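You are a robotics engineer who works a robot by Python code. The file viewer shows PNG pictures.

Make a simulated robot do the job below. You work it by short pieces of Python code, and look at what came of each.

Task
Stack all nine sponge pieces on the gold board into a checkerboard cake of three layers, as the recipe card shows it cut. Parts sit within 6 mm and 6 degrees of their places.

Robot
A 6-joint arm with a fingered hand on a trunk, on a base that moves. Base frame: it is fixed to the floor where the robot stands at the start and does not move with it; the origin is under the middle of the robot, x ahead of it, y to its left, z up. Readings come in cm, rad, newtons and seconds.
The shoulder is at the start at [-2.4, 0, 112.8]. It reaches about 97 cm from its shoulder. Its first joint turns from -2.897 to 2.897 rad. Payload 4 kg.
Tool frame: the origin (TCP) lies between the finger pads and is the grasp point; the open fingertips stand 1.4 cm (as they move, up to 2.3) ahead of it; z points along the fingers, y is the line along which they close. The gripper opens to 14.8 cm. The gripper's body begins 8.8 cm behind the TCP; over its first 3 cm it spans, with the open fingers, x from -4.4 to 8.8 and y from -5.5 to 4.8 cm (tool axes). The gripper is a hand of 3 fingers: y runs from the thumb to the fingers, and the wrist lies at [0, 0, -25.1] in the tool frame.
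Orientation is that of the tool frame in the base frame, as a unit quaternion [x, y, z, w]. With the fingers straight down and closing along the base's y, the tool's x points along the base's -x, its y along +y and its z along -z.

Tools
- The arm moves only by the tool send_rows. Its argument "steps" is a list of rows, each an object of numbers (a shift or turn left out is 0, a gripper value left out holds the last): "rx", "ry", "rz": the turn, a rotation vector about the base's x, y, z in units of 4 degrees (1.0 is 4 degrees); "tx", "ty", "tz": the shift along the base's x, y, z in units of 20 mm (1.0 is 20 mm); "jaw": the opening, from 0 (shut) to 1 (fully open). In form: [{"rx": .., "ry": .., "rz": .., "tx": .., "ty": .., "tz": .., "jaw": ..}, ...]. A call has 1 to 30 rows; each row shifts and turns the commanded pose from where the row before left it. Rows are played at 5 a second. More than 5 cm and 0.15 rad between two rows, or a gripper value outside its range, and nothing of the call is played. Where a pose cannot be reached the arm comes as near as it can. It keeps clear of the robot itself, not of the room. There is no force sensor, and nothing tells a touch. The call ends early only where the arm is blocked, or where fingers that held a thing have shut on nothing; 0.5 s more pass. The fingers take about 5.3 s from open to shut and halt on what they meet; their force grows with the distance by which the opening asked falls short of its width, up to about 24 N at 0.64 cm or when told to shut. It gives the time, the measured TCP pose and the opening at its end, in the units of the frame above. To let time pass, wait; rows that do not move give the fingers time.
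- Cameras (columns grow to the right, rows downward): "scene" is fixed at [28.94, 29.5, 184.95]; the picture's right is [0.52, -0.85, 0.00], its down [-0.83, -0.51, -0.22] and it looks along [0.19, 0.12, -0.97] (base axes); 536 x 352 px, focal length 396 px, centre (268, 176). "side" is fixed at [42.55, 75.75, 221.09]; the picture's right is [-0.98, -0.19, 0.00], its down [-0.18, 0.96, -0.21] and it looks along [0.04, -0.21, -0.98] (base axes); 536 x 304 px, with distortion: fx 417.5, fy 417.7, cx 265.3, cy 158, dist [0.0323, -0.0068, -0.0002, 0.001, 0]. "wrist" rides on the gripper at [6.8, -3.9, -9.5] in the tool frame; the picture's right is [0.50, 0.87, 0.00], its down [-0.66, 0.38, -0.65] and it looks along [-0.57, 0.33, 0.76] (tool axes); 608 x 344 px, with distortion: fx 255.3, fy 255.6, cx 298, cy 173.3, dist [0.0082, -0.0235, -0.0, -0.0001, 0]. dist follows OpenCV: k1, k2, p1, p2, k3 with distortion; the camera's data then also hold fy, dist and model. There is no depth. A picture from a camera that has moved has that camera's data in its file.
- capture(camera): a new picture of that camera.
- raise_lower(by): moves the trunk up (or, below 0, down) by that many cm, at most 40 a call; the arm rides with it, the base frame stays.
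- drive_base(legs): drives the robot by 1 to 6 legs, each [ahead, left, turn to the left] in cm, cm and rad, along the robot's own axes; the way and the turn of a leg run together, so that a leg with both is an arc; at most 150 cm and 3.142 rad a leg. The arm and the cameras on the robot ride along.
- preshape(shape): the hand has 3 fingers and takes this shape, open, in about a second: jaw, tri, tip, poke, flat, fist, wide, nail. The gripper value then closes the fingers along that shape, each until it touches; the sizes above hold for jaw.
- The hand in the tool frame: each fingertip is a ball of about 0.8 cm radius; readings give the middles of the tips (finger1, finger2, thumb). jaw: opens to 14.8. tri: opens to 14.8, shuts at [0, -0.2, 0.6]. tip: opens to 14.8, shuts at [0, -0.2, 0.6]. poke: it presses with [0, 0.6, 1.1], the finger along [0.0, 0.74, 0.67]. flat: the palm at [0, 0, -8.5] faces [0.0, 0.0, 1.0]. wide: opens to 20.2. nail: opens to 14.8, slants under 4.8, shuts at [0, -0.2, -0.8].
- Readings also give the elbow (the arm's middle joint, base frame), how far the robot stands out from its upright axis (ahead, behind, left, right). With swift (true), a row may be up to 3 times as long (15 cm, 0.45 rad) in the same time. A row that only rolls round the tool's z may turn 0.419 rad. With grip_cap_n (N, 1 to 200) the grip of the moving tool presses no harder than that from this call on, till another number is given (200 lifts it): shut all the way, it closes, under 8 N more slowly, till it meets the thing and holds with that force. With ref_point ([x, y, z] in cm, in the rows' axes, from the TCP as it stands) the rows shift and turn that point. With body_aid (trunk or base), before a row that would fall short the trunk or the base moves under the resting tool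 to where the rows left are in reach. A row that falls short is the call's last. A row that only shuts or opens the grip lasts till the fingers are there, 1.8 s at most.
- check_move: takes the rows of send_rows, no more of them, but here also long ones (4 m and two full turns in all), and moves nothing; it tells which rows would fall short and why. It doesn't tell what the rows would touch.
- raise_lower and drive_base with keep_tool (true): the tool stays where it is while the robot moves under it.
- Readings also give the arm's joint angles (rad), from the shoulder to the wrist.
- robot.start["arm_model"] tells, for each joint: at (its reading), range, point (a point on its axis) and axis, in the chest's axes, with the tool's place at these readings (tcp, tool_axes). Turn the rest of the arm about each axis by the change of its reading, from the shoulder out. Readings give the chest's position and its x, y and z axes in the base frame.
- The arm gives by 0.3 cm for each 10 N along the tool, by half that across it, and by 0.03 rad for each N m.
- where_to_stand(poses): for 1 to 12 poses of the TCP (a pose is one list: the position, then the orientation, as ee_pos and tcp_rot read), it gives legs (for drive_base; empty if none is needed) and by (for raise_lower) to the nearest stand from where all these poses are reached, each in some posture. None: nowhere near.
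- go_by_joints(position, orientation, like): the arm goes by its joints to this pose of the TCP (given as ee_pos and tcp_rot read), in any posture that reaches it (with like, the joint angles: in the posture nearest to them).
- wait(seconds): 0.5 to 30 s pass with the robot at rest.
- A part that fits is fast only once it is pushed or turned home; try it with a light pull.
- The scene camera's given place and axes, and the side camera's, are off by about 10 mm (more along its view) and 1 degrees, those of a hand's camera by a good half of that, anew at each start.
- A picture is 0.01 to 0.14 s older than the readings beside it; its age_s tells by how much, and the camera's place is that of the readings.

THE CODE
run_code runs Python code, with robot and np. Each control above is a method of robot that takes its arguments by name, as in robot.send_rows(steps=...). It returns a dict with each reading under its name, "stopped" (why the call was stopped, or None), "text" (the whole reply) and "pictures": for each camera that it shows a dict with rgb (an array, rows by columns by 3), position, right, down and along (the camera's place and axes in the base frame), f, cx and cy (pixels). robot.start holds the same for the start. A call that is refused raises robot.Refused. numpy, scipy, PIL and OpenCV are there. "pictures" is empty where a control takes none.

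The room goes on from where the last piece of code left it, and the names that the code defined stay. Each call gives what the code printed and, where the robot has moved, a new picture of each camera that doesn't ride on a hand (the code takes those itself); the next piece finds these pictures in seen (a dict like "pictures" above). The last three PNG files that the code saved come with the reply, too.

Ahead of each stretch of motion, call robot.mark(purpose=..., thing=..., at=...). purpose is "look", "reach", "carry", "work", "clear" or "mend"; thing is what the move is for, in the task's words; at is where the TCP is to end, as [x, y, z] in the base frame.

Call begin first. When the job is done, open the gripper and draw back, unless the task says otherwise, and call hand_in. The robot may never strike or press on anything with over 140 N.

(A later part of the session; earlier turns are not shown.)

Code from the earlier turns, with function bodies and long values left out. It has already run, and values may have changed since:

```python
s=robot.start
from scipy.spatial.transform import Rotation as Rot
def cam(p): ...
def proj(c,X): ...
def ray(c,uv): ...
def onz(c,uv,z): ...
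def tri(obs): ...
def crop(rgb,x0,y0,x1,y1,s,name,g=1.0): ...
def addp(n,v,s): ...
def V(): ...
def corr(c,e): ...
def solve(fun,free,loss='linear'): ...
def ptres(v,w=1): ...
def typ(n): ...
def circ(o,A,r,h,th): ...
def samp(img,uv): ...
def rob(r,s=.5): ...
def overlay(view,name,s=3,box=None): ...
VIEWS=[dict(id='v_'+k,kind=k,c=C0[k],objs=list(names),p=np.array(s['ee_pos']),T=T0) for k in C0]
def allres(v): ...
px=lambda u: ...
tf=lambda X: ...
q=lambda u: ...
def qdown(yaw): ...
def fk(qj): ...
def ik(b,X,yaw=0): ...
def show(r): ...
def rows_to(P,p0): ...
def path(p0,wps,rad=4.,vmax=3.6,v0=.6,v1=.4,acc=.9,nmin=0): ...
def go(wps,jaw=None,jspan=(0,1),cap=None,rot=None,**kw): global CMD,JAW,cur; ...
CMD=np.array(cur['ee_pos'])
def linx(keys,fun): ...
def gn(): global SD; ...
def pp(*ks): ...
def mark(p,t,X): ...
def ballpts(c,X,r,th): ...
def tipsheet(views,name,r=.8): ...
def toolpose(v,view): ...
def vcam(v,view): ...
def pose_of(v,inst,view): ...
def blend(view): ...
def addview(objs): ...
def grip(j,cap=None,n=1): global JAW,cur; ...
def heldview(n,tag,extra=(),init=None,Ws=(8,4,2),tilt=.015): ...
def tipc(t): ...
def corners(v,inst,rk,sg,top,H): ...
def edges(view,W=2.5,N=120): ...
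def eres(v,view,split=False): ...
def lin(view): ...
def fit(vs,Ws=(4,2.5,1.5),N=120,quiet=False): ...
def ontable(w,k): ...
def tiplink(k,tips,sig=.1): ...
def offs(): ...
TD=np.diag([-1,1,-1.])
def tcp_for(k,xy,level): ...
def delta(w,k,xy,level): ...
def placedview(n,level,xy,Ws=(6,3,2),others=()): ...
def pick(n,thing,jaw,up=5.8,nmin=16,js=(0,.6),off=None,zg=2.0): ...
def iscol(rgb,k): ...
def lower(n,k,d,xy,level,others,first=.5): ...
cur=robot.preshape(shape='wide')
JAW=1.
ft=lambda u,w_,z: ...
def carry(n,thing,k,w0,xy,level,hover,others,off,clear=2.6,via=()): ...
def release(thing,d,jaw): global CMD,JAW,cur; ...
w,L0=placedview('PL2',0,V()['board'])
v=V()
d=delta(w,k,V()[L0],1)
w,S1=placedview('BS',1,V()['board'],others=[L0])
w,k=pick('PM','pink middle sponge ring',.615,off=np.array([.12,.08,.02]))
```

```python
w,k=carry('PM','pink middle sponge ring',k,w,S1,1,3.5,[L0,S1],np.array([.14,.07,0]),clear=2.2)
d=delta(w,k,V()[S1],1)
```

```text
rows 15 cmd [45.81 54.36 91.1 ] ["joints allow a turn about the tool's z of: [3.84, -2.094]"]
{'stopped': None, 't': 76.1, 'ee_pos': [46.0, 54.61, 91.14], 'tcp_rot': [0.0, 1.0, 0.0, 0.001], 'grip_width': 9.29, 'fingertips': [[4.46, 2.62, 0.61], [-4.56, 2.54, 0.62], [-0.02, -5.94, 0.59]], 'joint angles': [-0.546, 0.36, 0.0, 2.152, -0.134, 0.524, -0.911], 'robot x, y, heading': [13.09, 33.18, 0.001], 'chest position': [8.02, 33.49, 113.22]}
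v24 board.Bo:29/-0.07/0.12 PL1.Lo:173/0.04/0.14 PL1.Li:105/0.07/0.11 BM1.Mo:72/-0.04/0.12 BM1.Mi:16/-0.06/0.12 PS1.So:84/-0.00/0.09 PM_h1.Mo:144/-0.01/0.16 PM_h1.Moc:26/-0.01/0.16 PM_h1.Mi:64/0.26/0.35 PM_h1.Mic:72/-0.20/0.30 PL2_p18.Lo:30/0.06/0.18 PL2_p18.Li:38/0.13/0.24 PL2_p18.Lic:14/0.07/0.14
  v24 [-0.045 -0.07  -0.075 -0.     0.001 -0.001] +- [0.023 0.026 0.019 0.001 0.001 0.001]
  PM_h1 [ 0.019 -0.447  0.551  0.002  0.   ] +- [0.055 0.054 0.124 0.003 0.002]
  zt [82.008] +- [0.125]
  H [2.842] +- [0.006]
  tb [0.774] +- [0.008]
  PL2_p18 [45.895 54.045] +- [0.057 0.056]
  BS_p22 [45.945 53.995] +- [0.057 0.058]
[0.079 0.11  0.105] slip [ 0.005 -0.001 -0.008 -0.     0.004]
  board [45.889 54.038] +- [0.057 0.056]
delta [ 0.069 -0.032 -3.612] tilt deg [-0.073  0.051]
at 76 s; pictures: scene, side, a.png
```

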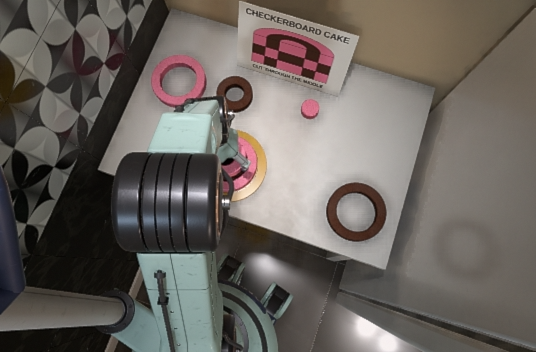

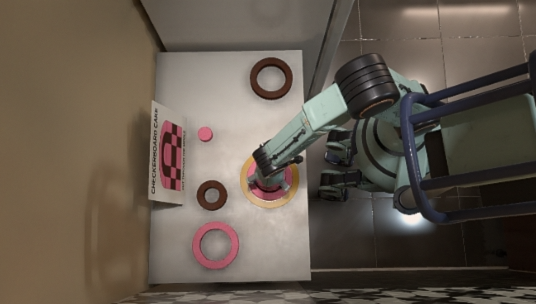

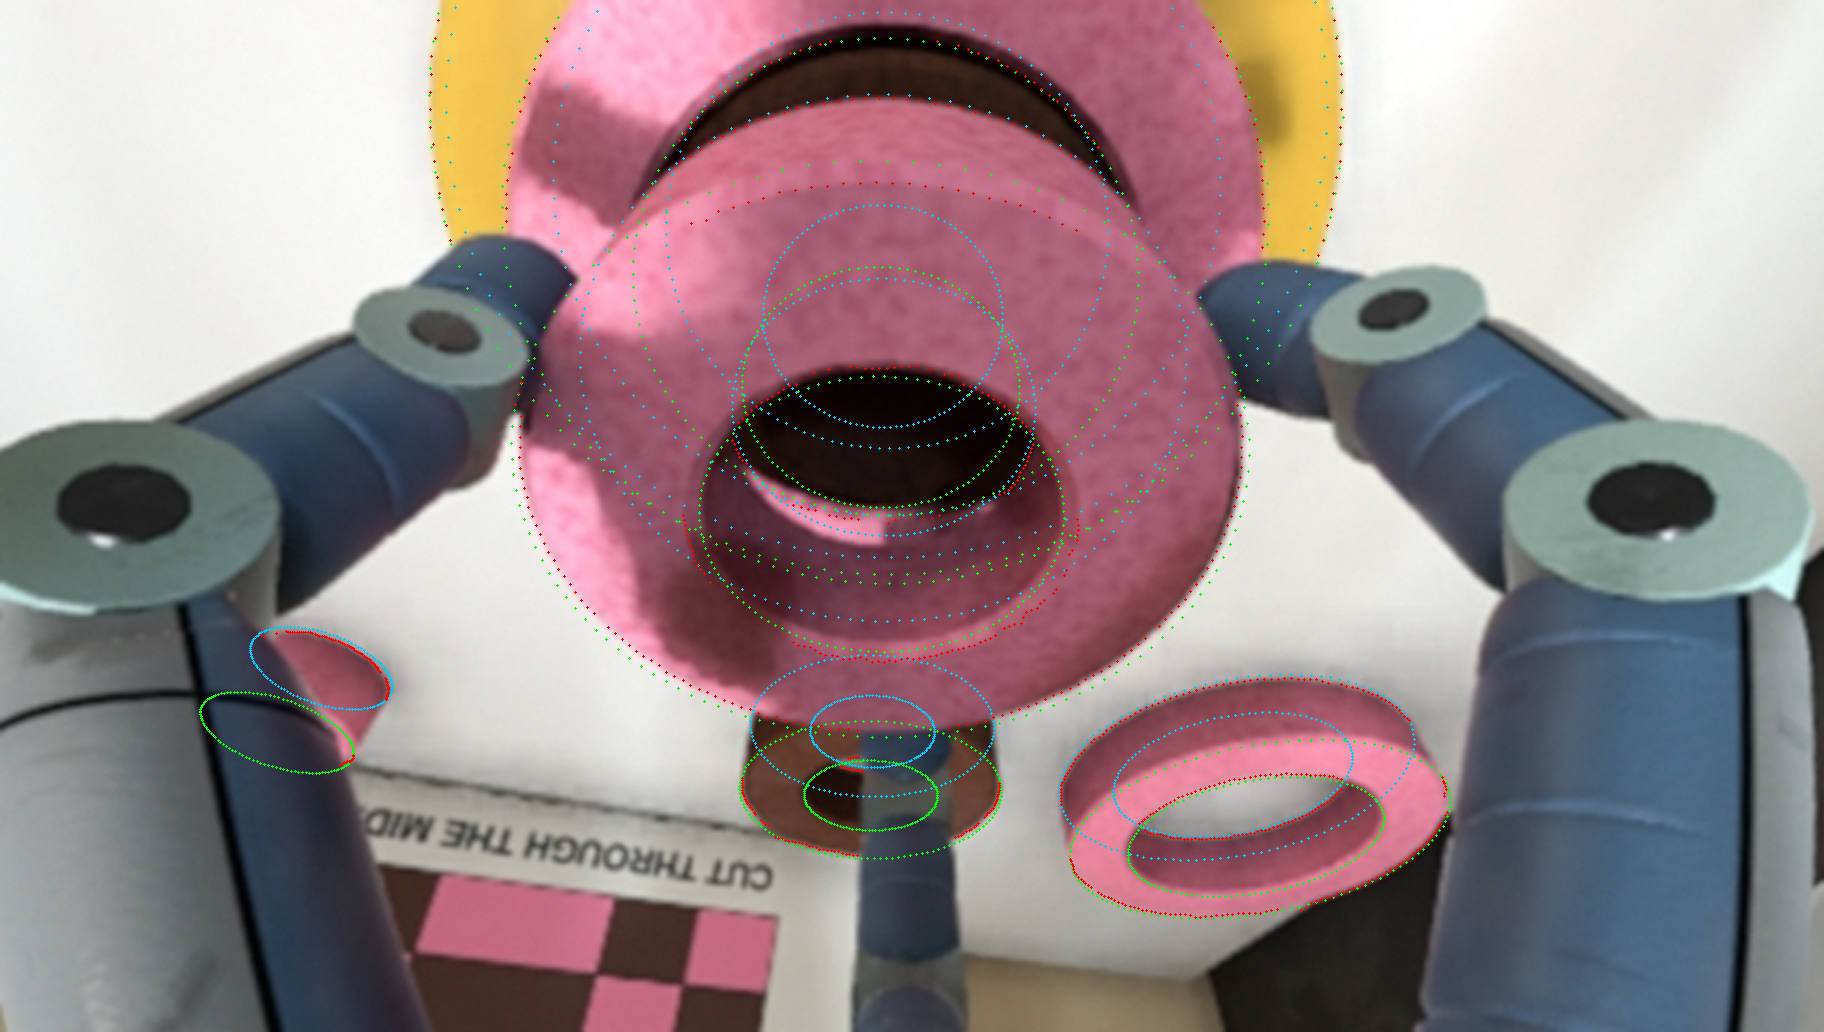

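```python
w,k,d=lower('PM',k,np.array([.02,-.01,d[2]+.03]),S1,1,[L0],first=.7)
```

```text
rows 9 cmd [45.83 54.35 87.52] ["joints allow a turn about the tool's z of: [3.84, -2.094]"]
{'stopped': None, 't': 78.3, 'ee_pos': [45.98, 54.52, 87.66], 'tcp_rot': [-0.001, 1.0, 0.0, 0.001], 'grip_width': 9.29, 'fingertips': [[4.48, 2.64, 0.64], [-4.46, 2.76, 0.61], [-0.02, -5.94, 0.59]], 'joint angles': [-0.543, 0.445, 0.0, 2.155, -0.161, 0.435, -0.887], 'robot x, y, heading': [13.09, 33.18, 0.001], 'chest position': [8.01, 33.5, 113.22]}
v25 board.Bo:30/-0.14/0.16 PL1.Lo:148/0.08/0.14 PL1.Li:77/0.25/0.25 BM1.Mo:132/-0.00/0.10 PM_h2.Mo:126/0.02/0.12 PM_h2.Moc:25/-0.15/0.16 PM_h2.Mi:24/-1.32/1.32 PM_h2.Mic:49/0.01/0.14 PL2_p18.Lo:43/0.08/0.19 PL2_p18.Li:38/0.01/0.17
  v25 [ 0.069 -0.012  0.054 -0.001 -0.001  0.   ] +- [0.022 0.021 0.018 0.001 0.001 0.001]
  PM_h2 [ 0.033 -0.413  0.548  0.003  0.002] +- [0.055 0.054 0.12  0.003 0.002]
  zt [82.012] +- [0.121]
  H [2.843] +- [0.006]
  tb [0.774] +- [0.008]
  PL2_p18 [45.896 54.04 ] +- [0.057 0.056]
[0.107 0.168 0.093] slip [ 0.013  0.034 -0.003  0.001  0.002]
delta [ 0.034 -0.116 -0.017] tilt deg [-0.044  0.152]
at 78 s; pictures: scene, side, a.png
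```

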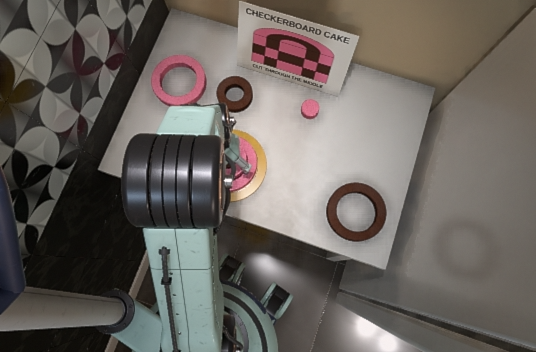

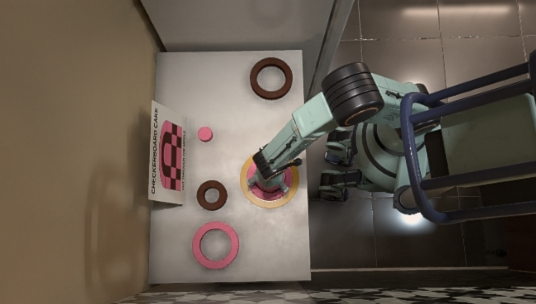

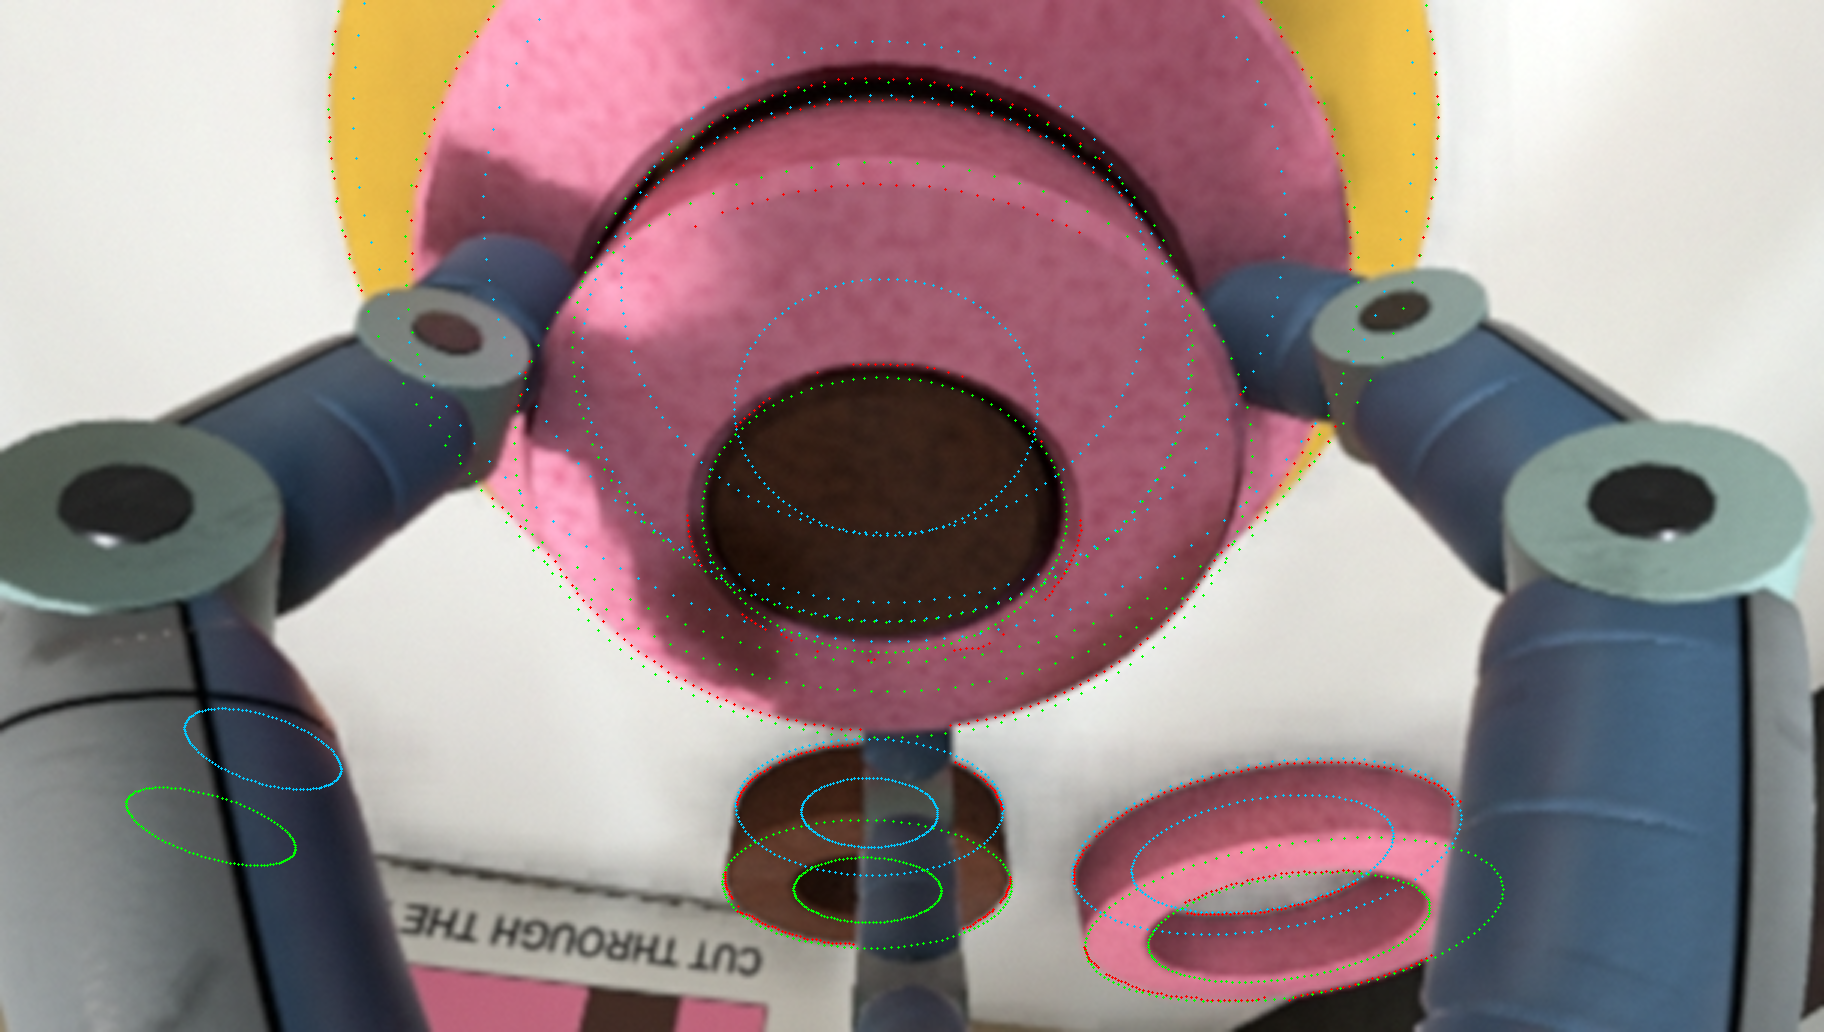

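```python
release('pink middle sponge ring',d,.6)
w,M1=placedview('PM',1,V()['board'],others=[L0]);overlay(w,'b.png',2)
assert np.linalg.norm(V()[M1]-V()['board'])<.3
w,k=pick('BL','large brown sponge ring',.85,off=np.array([.17,.07,.03]),nmin=18,zg=1.9)
```

```text
{'stopped': None, 't': 79.6, 'ee_pos': [45.97, 54.51, 87.7], 'tcp_rot': [0.0, 1.0, 0.0, 0.001], 'grip_width': 12.23, 'fingertips': [[5.97, 3.43, 0.62], [-5.91, 3.36, 0.62], [0.02, -6.94, 0.6]], 'joint angles': [-0.543, 0.445, 0.0, 2.155, -0.161, 0.435, -0.887], 'robot x, y, heading': [13.09, 33.18, 0.001], 'chest position': [8.0, 33.49, 113.22]}
["joints allow a turn about the tool's z of: [3.84, -2.094]"]
v26 board.Bo:30/-0.01/0.13 PL1.Lo:154/0.01/0.12 PL1.Li:76/0.17/0.18 BM1.Mo:132/0.02/0.09 PS1.So:31/-0.12/0.18 PM_p26.Mo:119/-0.11/0.19 PM_p26.Moc:23/-0.42/0.42 PM_p26.Mi:29/-1.47/1.47 PM_p26.Mic:59/0.09/0.19 PL2_p18.Lo:50/0.23/0.24 PL2_p18.Li:36/0.04/0.17
  PM_p26 [45.906 54.127] +- [0.057 0.057]
  PL2_p18 [45.898 54.038] +- [0.056 0.056]
  board [45.893 54.031] +- [0.056 0.056]
  zt [82.016] +- [0.121]
  tb [0.771] +- [0.008]
  H [2.839] +- [0.005]
rows 18 cmd [51.89 19.22 83.89] ["joints allow a turn about the tool's z of: [4.887, -1.047]"]
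{'stopped': None, 't': 83.6, 'ee_pos': [52.04, 19.25, 84.0], 'tcp_rot': [0.0, 1.0, 0.0, 0.001], 'grip_width': 17.01, 'fingertips': [[8.13, 4.64, -0.1], [-8.11, 4.71, -0.15], [0.03, -9.44, -0.21]], 'joint angles': [0.335, 0.559, 0.0, 2.058, 0.11, 0.403, -2.004], 'robot x, y, heading': [13.09, 33.18, 0.001], 'chest position': [8.0, 33.49, 113.22]}
{'stopped': None, 't': 85.3, 'ee_pos': [51.96, 19.22, 84.07], 'tcp_rot': [-0.001, 1.0, 0.0, 0.002], 'grip_width': 14.62, 'fingertips': [[6.89, 3.9, 0.61], [-7.03, 4.08, 0.6], [-0.02, -8.07, 0.67]], 'joint angles': [0.333, 0.557, 0.0, 2.061, 0.112, 0.4, -2.005], 'robot x, y, heading': [13.09, 33.18, 0.001], 'chest position': [8.0, 33.5, 113.22]}
["joints allow a turn about the tool's z of: [4.887, -1.047]"]
v27 PS1.So:86/-0.05/0.10 BL_h0.Lo:123/-0.03/0.11 BL_h0.Li:130/-0.06/0.13 BL_h0.Lic:86/-0.00/0.15
  v27 [-0.032  0.009  0.003  0.     0.    -0.   ] +- [0.053 0.053 0.063 0.001 0.001 0.001]
  BL_h0 [-0.095  0.02   0.653  0.003  0.004] +- [0.054 0.054 0.117 0.002 0.002]
  zt [82.026] +- [0.118]
  H [2.838] +- [0.005]
  tb [0.771] +- [0.008]
(array([-0.122, -0.032]), np.float64(8.039021944638927)) [ 0.111 -0.017  0.198]
at 85 s; pictures: scene, side, b.png, a.png
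```

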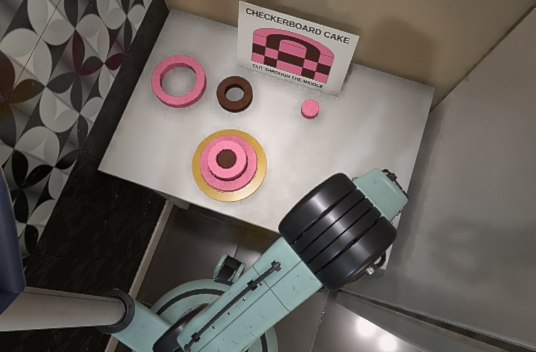

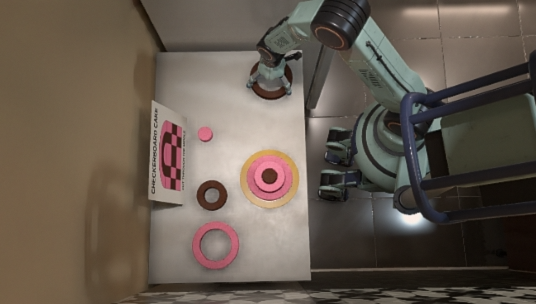

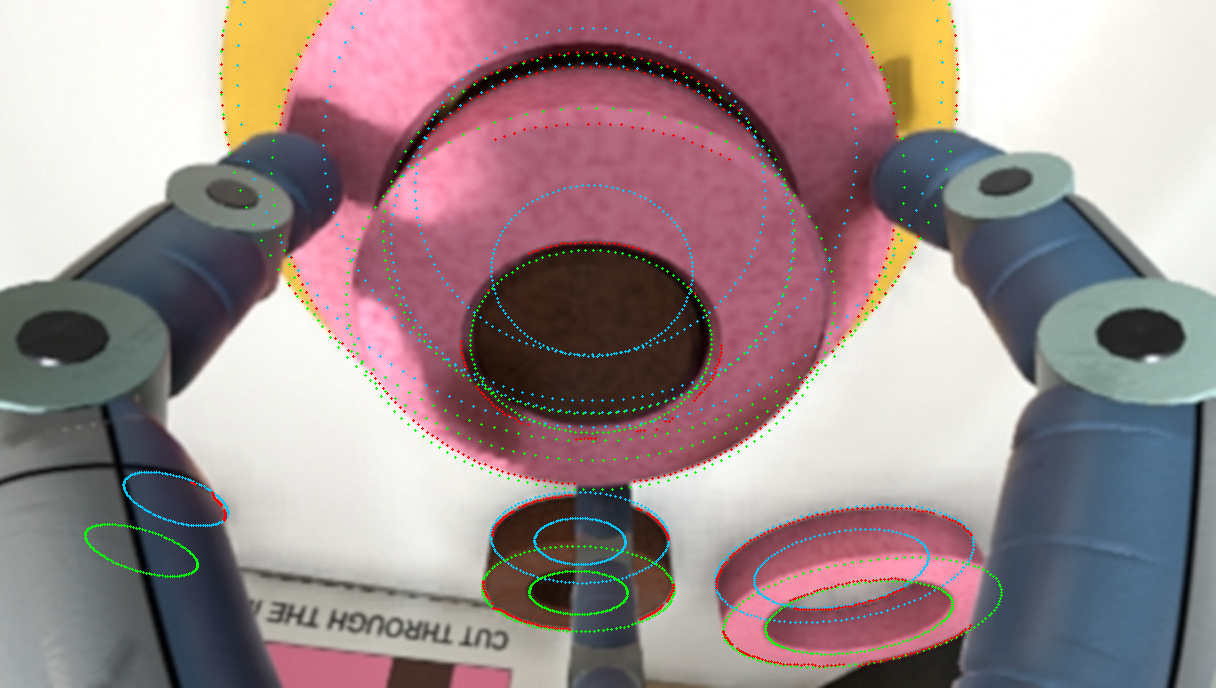

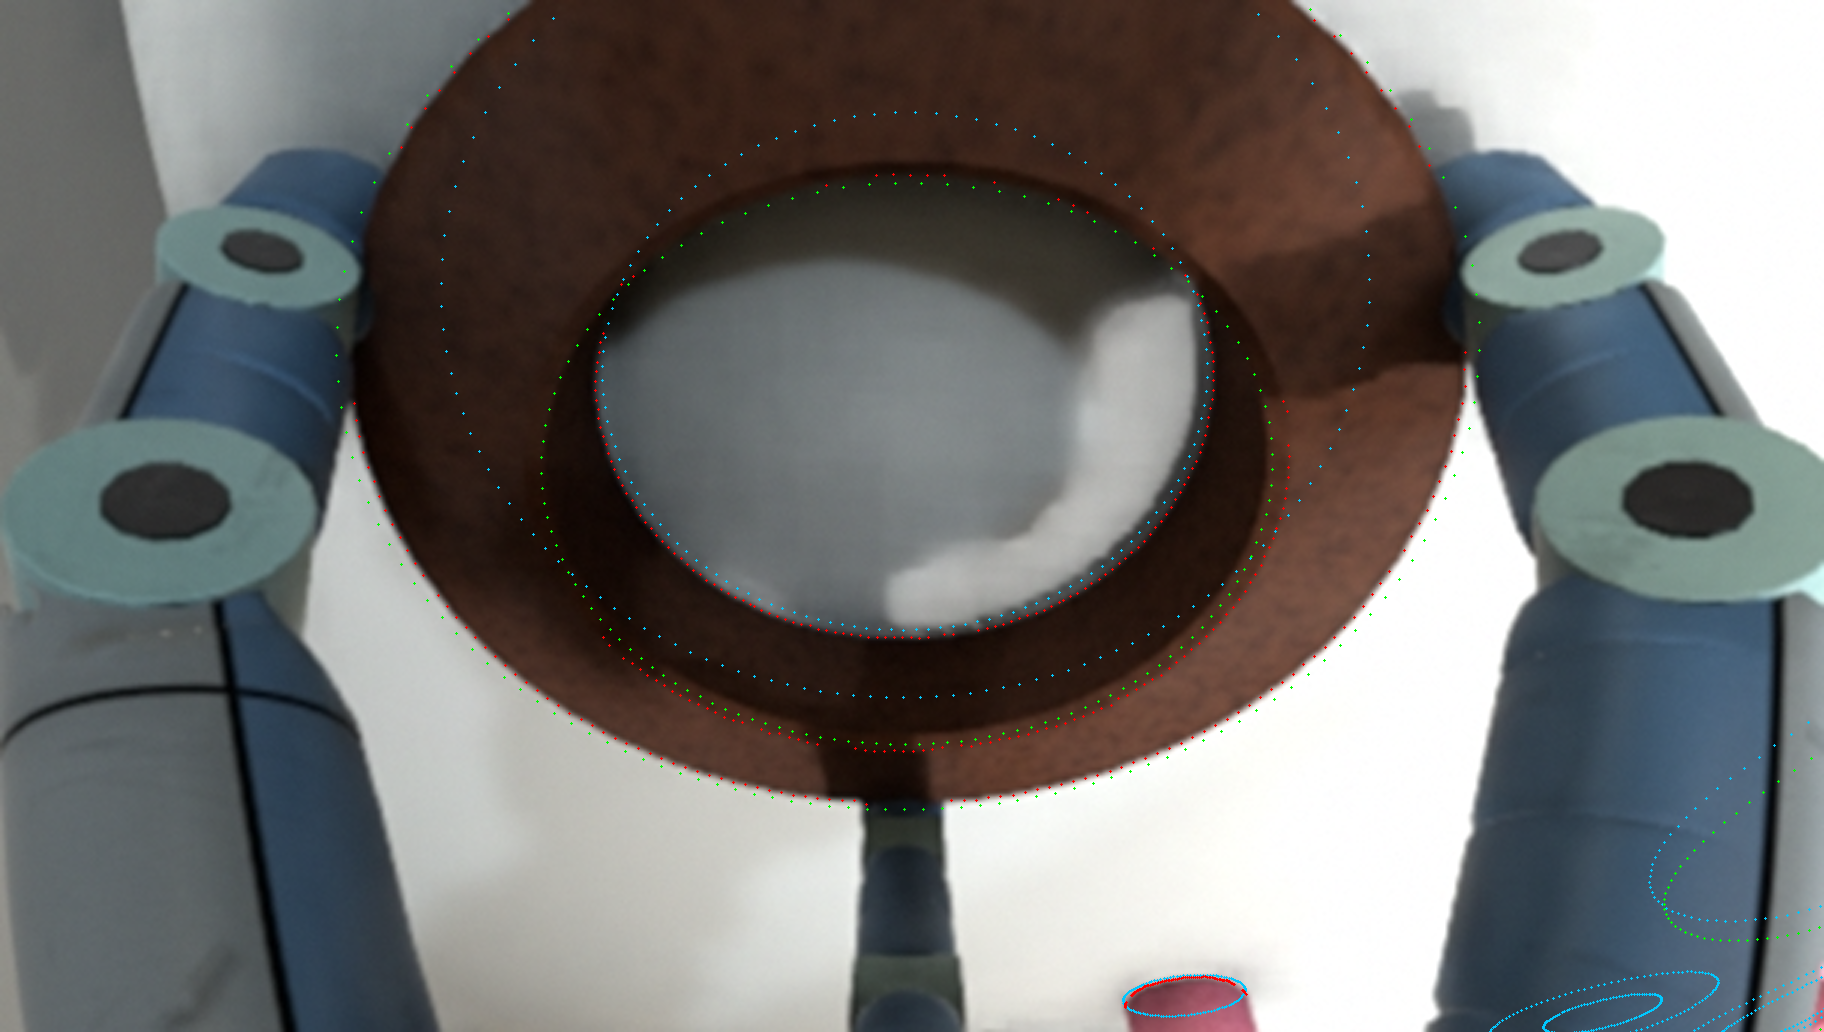

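```python
w,k=carry('BL','large brown sponge ring',k,w,M1,1,3.5,[L0,M1],np.array([.14,.09,0]),clear=2.2)
d=delta(w,k,V()[M1],1)
```

```text
rows 19 cmd [45.67 54.02 91.21] ["joints allow a turn about the tool's z of: [3.84, -2.094]"]
{'stopped': None, 't': 89.5, 'ee_pos': [45.76, 54.09, 91.24], 'tcp_rot': [-0.001, 1.0, 0.0, -0.001], 'grip_width': 14.53, 'fingertips': [[6.89, 3.9, 0.61], [-7.04, 3.93, 0.66], [-0.02, -8.07, 0.67]], 'joint angles': [-0.539, 0.354, 0.0, 2.157, -0.134, 0.522, -0.916], 'robot x, y, heading': [13.09, 33.18, 0.001], 'chest position': [8.01, 33.5, 113.22]}
v28 PL1.Lo:126/0.05/0.19 PL1.Li:104/0.07/0.15 BM1.Mo:61/0.03/0.10 PS1.So:66/0.01/0.10 BL_h1.Lo:106/-0.05/0.13 BL_h1.Li:133/-0.15/0.17 BL_h1.Lic:91/0.03/0.23 PM_p26.Mo:60/-0.15/0.25 PM_p26.Mi:11/0.43/0.62 PM_p26.Mic:50/-0.12/0.25
  v28 [ 0.021  0.028  0.037 -0.     0.     0.001] +- [0.024 0.024 0.028 0.001 0.001 0.001]
  BL_h1 [-0.112 -0.057  0.664 -0.     0.003] +- [0.051 0.051 0.114 0.002 0.002]
  zt [82.028] +- [0.115]
  H [2.837] +- [0.005]
  tb [0.769] +- [0.008]
  PL2_p18 [45.9   54.032] +- [0.053 0.053]
  PM_p26 [45.906 54.12 ] +- [0.053 0.053]
[0.216 0.118 0.074] slip [-0.013 -0.071  0.011 -0.004 -0.001]
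  board [45.895 54.025] +- [0.053 0.053]
delta [-0.093  0.04  -3.564] tilt deg [ 0.047 -0.034]
at 89 s; pictures: scene, side, a.png
```

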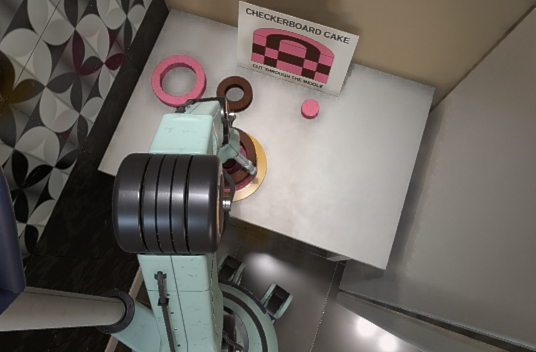

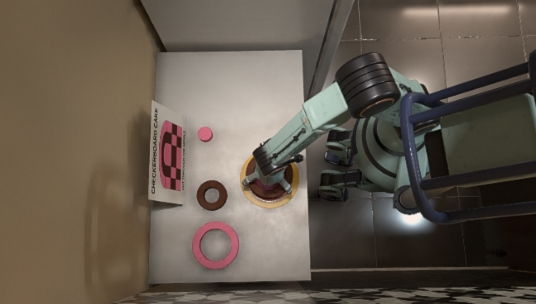

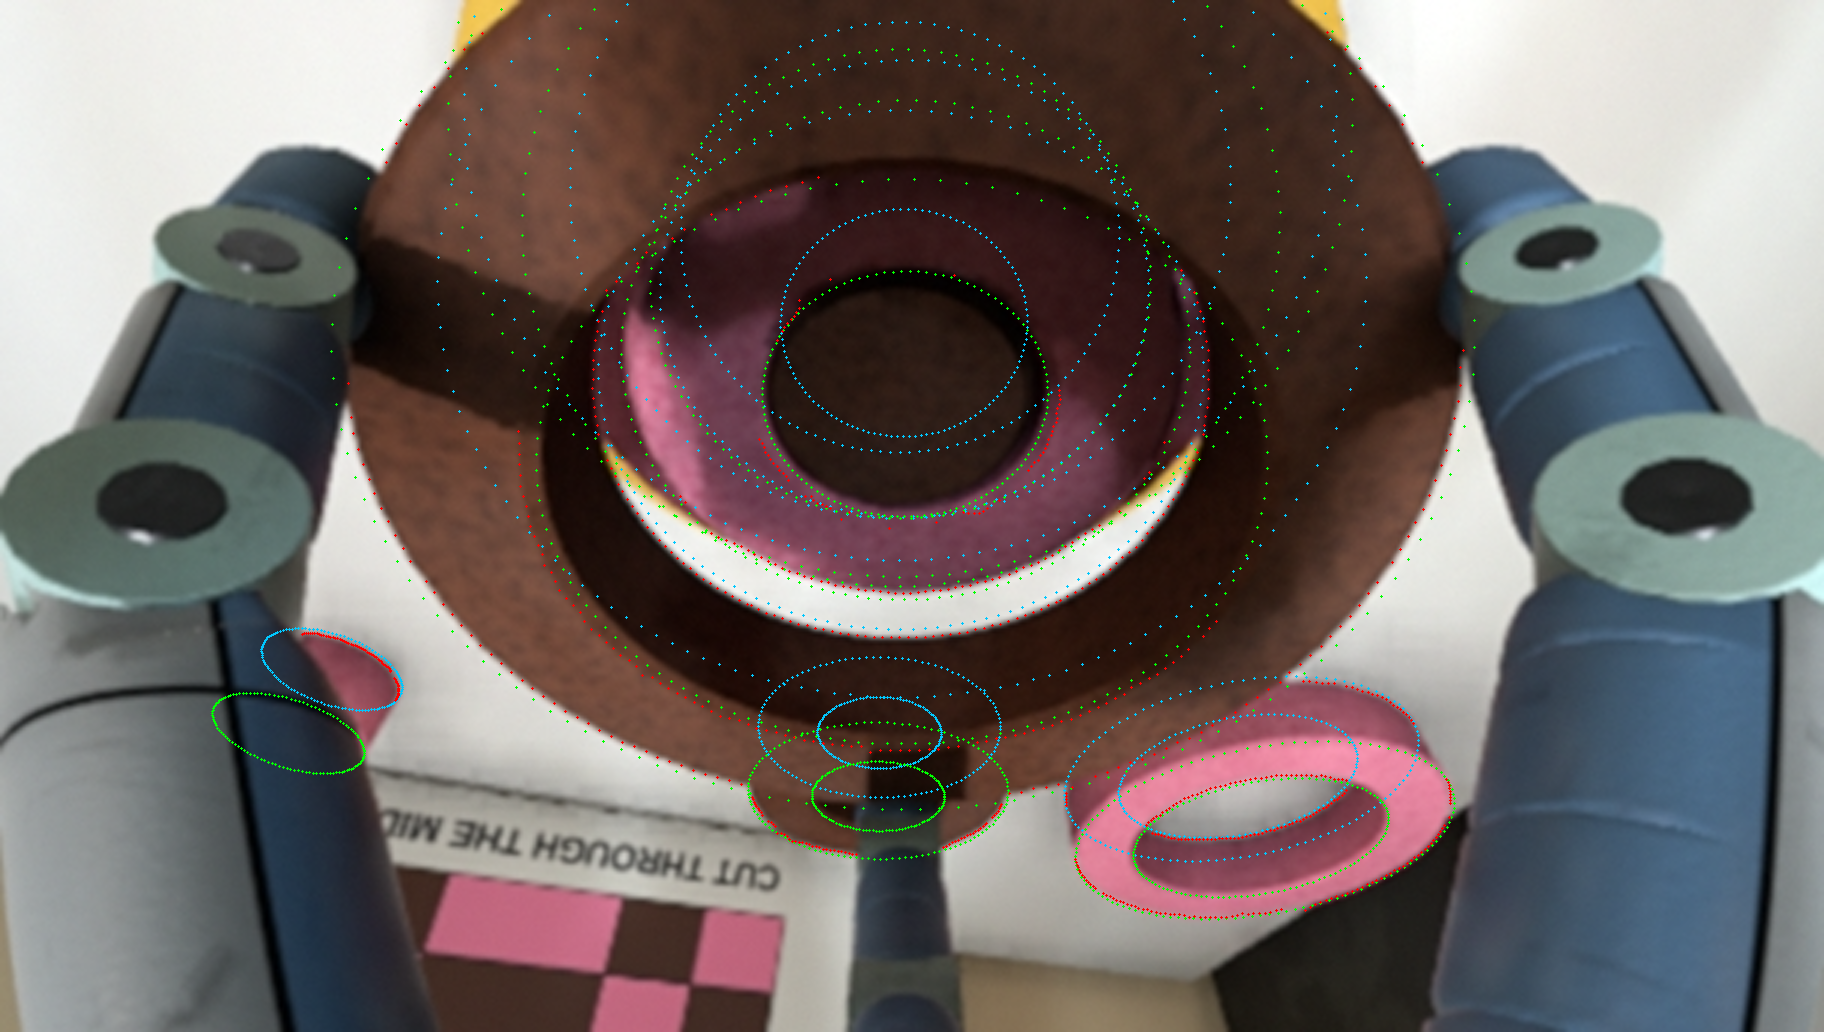

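```python
w,k,d=lower('BL',k,np.array([-.06,.02,d[2]+.02]),M1,1,[],first=.7)
```

```text
rows 9 cmd [45.61 54.04 87.66] ["joints allow a turn about the tool's z of: [3.84, -2.094]"]
{'stopped': None, 't': 91.5, 'ee_pos': [45.71, 54.18, 87.85], 'tcp_rot': [0.0, 1.0, 0.0, -0.001], 'grip_width': 14.56, 'fingertips': [[6.92, 3.78, 0.62], [-7.17, 3.88, 0.55], [0.02, -8.22, 0.61]], 'joint angles': [-0.538, 0.436, 0.0, 2.166, -0.161, 0.429, -0.892], 'robot x, y, heading': [13.09, 33.18, 0.001], 'chest position': [8.01, 33.49, 113.22]}
v29 board.Bo:13/-0.04/0.12 PL1.Lo:151/0.02/0.11 PL1.Li:77/0.15/0.15 BM1.Mo:84/-0.00/0.09 BL_h2.Lo:110/0.02/0.10 BL_h2.Li:12/0.02/0.20 BL_h2.Lic:106/0.04/0.18
  v29 [-0.008 -0.014  0.02  -0.     0.001 -0.001] +- [0.028 0.036 0.022 0.001 0.001 0.001]
  BL_h2 [-0.121 -0.086  0.674  0.003  0.004] +- [0.051 0.051 0.111 0.002 0.002]
  zt [82.029] +- [0.112]
  H [2.838] +- [0.005]
  tb [0.769] +- [0.008]
[0.134 0.105 0.066] slip [-0.008 -0.03   0.011  0.004  0.002]
delta [0.043 0.067 0.   ] tilt deg [0.126 0.151]
at 92 s; pictures: scene, side, a.png
```

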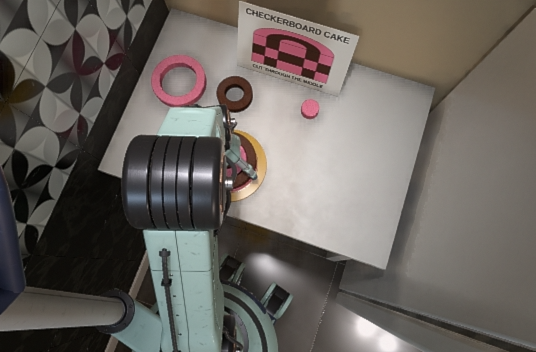

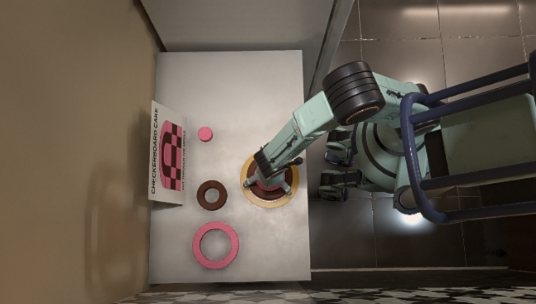

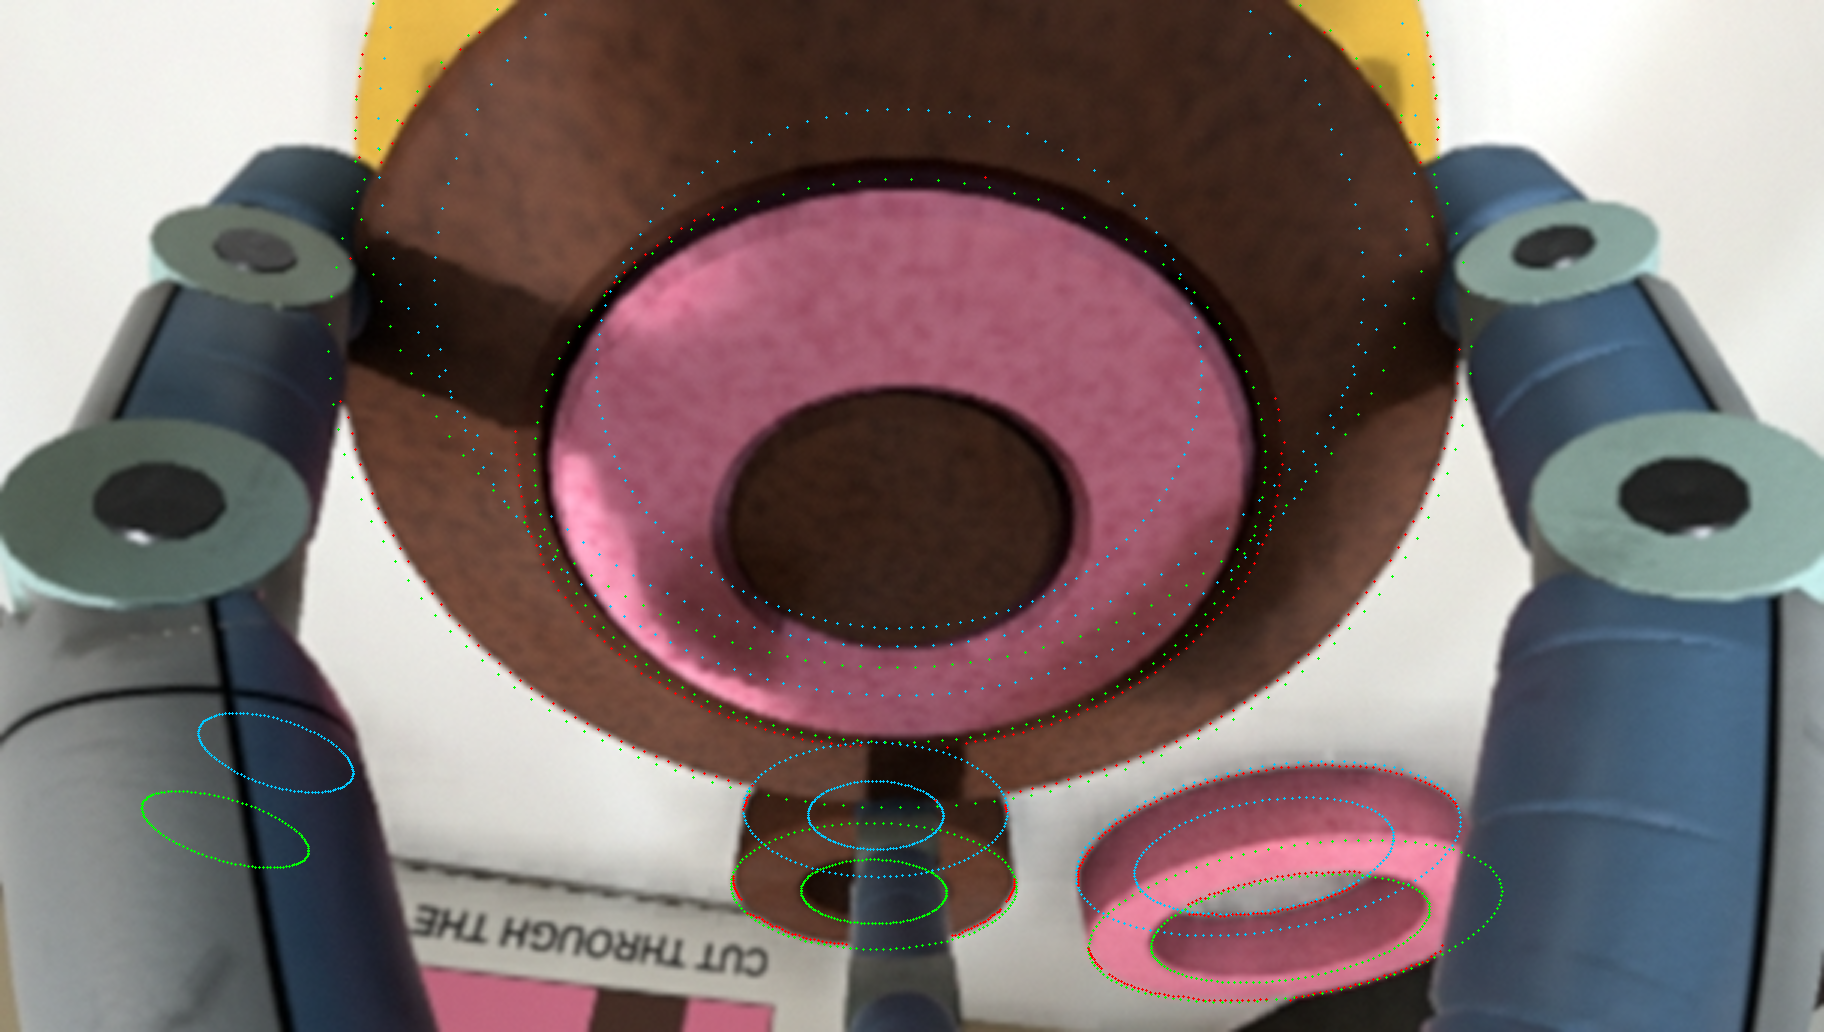

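```python
v=V()
cb=[tf(onz(vcam(v,VIEWS[i]),np.array(u),v['zt'][0])[0]) for i,u in [(4,(277,220)),(5,(121,115)),(5,(310,162)),(7,(199,286))]];print(cb,tf(np.r_[v['PS1'],82]))
assert min(c_[0] for c_ in cb)>39.8
def go(wps,jaw=None,jspan=(0,1),yaw=0,**kw):
    global CMD,cur,JAW,TD
    P=path(CMD,wps,**kw);rows=rows_to(P,CMD);n=len(rows)
    fr=np.clip((np.arange(n+1)/n-jspan[0])/(jspan[1]-jspan[0]),0,1);sm=fr*fr*(3-2*fr)
    for i,x in enumerate(rows):
        if jaw is not None: x['jaw']=float(JAW+(jaw-JAW)*fr[i+1])
        if yaw: x['rz']=float(yaw/4*(sm[i+1]-sm[i]))
    if yaw:
        t_=robot.check_move(steps=rows)['text'];print(t_);assert t_.startswith('every row')
    cur=robot.send_rows(steps=rows);CMD=P[-1].copy();TD=Rot.from_euler('z',yaw,degrees=True).as_matrix()@TD
    if jaw is not None: JAW=jaw
    print('rows',n,'cmd',CMD.round(2),[l for l in cur['text'].split('\n') if l.split(':')[0] not in s]);show(cur)
    if cur['stopped'] or np.linalg.norm(CMD-cur['ee_pos'])>.8: raise RuntimeError('off: '+cur['text'])
def pick(n,thing,jaw,up=5.8,nmin=16,js=(0,.6),off=None,zg=2.0,yaw=0):
    v=V();X=np.r_[v[n],v['zt'][0]+zg];mark('reach',thing,X);X=X-off;zc=CMD[2]+up
    go([np.r_[CMD[:2],zc],np.r_[X[:2],zc],X],jaw=jaw,jspan=js,rad=3,nmin=nmin,yaw=yaw)
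    grip(0,8)
    w,k=heldview(n,'0',init=[0,0,zg-1.4,0,0]);print(tipc(cur['fingertips']),offs()[-1]);return w,k
release('large brown sponge ring',d,.83)
w,L1=placedview('BL',1,V()['board']);overlay(w,'b.png',2)
assert np.linalg.norm(V()[L1]-V()['board'])<.3
w,k=pick('PS1','small pink sponge disc',.345,off=np.array([.12,.07,.04]),nmin=25,js=(.21,.72),yaw=40,up=6)
```

```text
[array([41.629, 24.47 , 82.029]), array([41.232, 24.07 , 82.029]), array([41.01 , 54.42 , 82.029]), array([41.775, 24.486, 82.029])] [34.332 30.496 82.   ]
{'stopped': None, 't': 92.9, 'ee_pos': [45.7, 54.19, 87.87], 'tcp_rot': [-0.001, 1.0, 0.0, -0.001], 'grip_width': 16.59, 'fingertips': [[7.87, 4.55, 0.01], [-8.0, 4.63, 0.0], [0.03, -9.24, -0.07]], 'joint angles': [-0.538, 0.436, 0.0, 2.168, -0.161, 0.429, -0.89], 'robot x, y, heading': [13.09, 33.18, 0.001], 'chest position': [8.0, 33.49, 113.22]}
["joints allow a turn about the tool's z of: [3.84, -2.094]"]
v30 board.Bo:13/0.10/0.19 PL1.Lo:176/0.00/0.16 PL1.Li:77/0.25/0.25 BM1.Mo:86/-0.02/0.07 PS1.So:35/-0.08/0.20 BL_p30.Lo:129/-0.01/0.13 BL_p30.Li:13/0.24/0.43 BL_p30.Lic:104/0.05/0.16
  BL_p30 [45.867 54.07 ] +- [0.056 0.054]
  board [45.896 54.027] +- [0.053 0.052]
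  zt [82.03] +- [0.112]
  tb [0.767] +- [0.008]
  H [2.836] +- [0.005]
every row is in reach
fingertips at the last pose, as now bent (base frame): [[61.3, 41.9, 84.0], [73.5, 52.1, 84.0], [76.3, 36.4, 84.0]]
rows 25 cmd [70.25 43.29 83.99] ["joints allow a turn about the tool's z of: [5.061, -0.873]"]
{'stopped': None, 't': 98.4, 'ee_pos': [70.45, 43.44, 84.12], 'tcp_rot': [-0.343, 0.939, -0.002, -0.002], 'grip_width': 6.99, 'fingertips': [[3.73, 2.09, 0.63], [-3.79, 2.08, 0.62], [0.03, -4.2, 0.44]], 'joint angles': [-0.166, 0.846, 0.0, 1.372, -0.035, 0.796, -2.082], 'robot x, y, heading': [13.09, 33.18, 0.001], 'chest position': [8.01, 33.48, 113.22]}
{'stopped': None, 't': 100.2, 'ee_pos': [70.45, 43.46, 84.12], 'tcp_rot': [-0.343, 0.939, -0.003, -0.001], 'grip_width': 4.63, 'fingertips': [[2.63, 1.52, 0.6], [-2.46, 1.34, 0.58], [0.05, -3.09, 0.42]], 'joint angles': [-0.166, 0.846, 0.0, 1.372, -0.035, 0.796, -2.082], 'robot x, y, heading': [13.09, 33.18, 0.001], 'chest position': [8.01, 33.49, 113.22]}
["joints allow a turn about the tool's z of: [5.061, -0.873]"]
v31 board.Bo:42/-0.06/0.11 BM1.Mo:65/-0.04/0.09 PS1_h0.So:118/-0.03/0.11 PS1_h0.Soc:47/0.04/0.14
  v31 [-0.016 -0.034  0.047 -0.001  0.    -0.   ] +- [0.047 0.042 0.042 0.001 0.001 0.001]
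  PS1_h0 [ 0.182 -0.113  0.573 -0.003 -0.015] +- [0.048 0.048 0.109 0.005 0.004]
  zt [82.033] +- [0.109]
  H [2.836] +- [0.005]
  tb [0.767] +- [0.008]
(array([ 0.14 , -0.113]), np.float64(2.978170302848871)) [0.253 0.15  0.074]
at 100 s; pictures: scene, side, b.png, a.png
```

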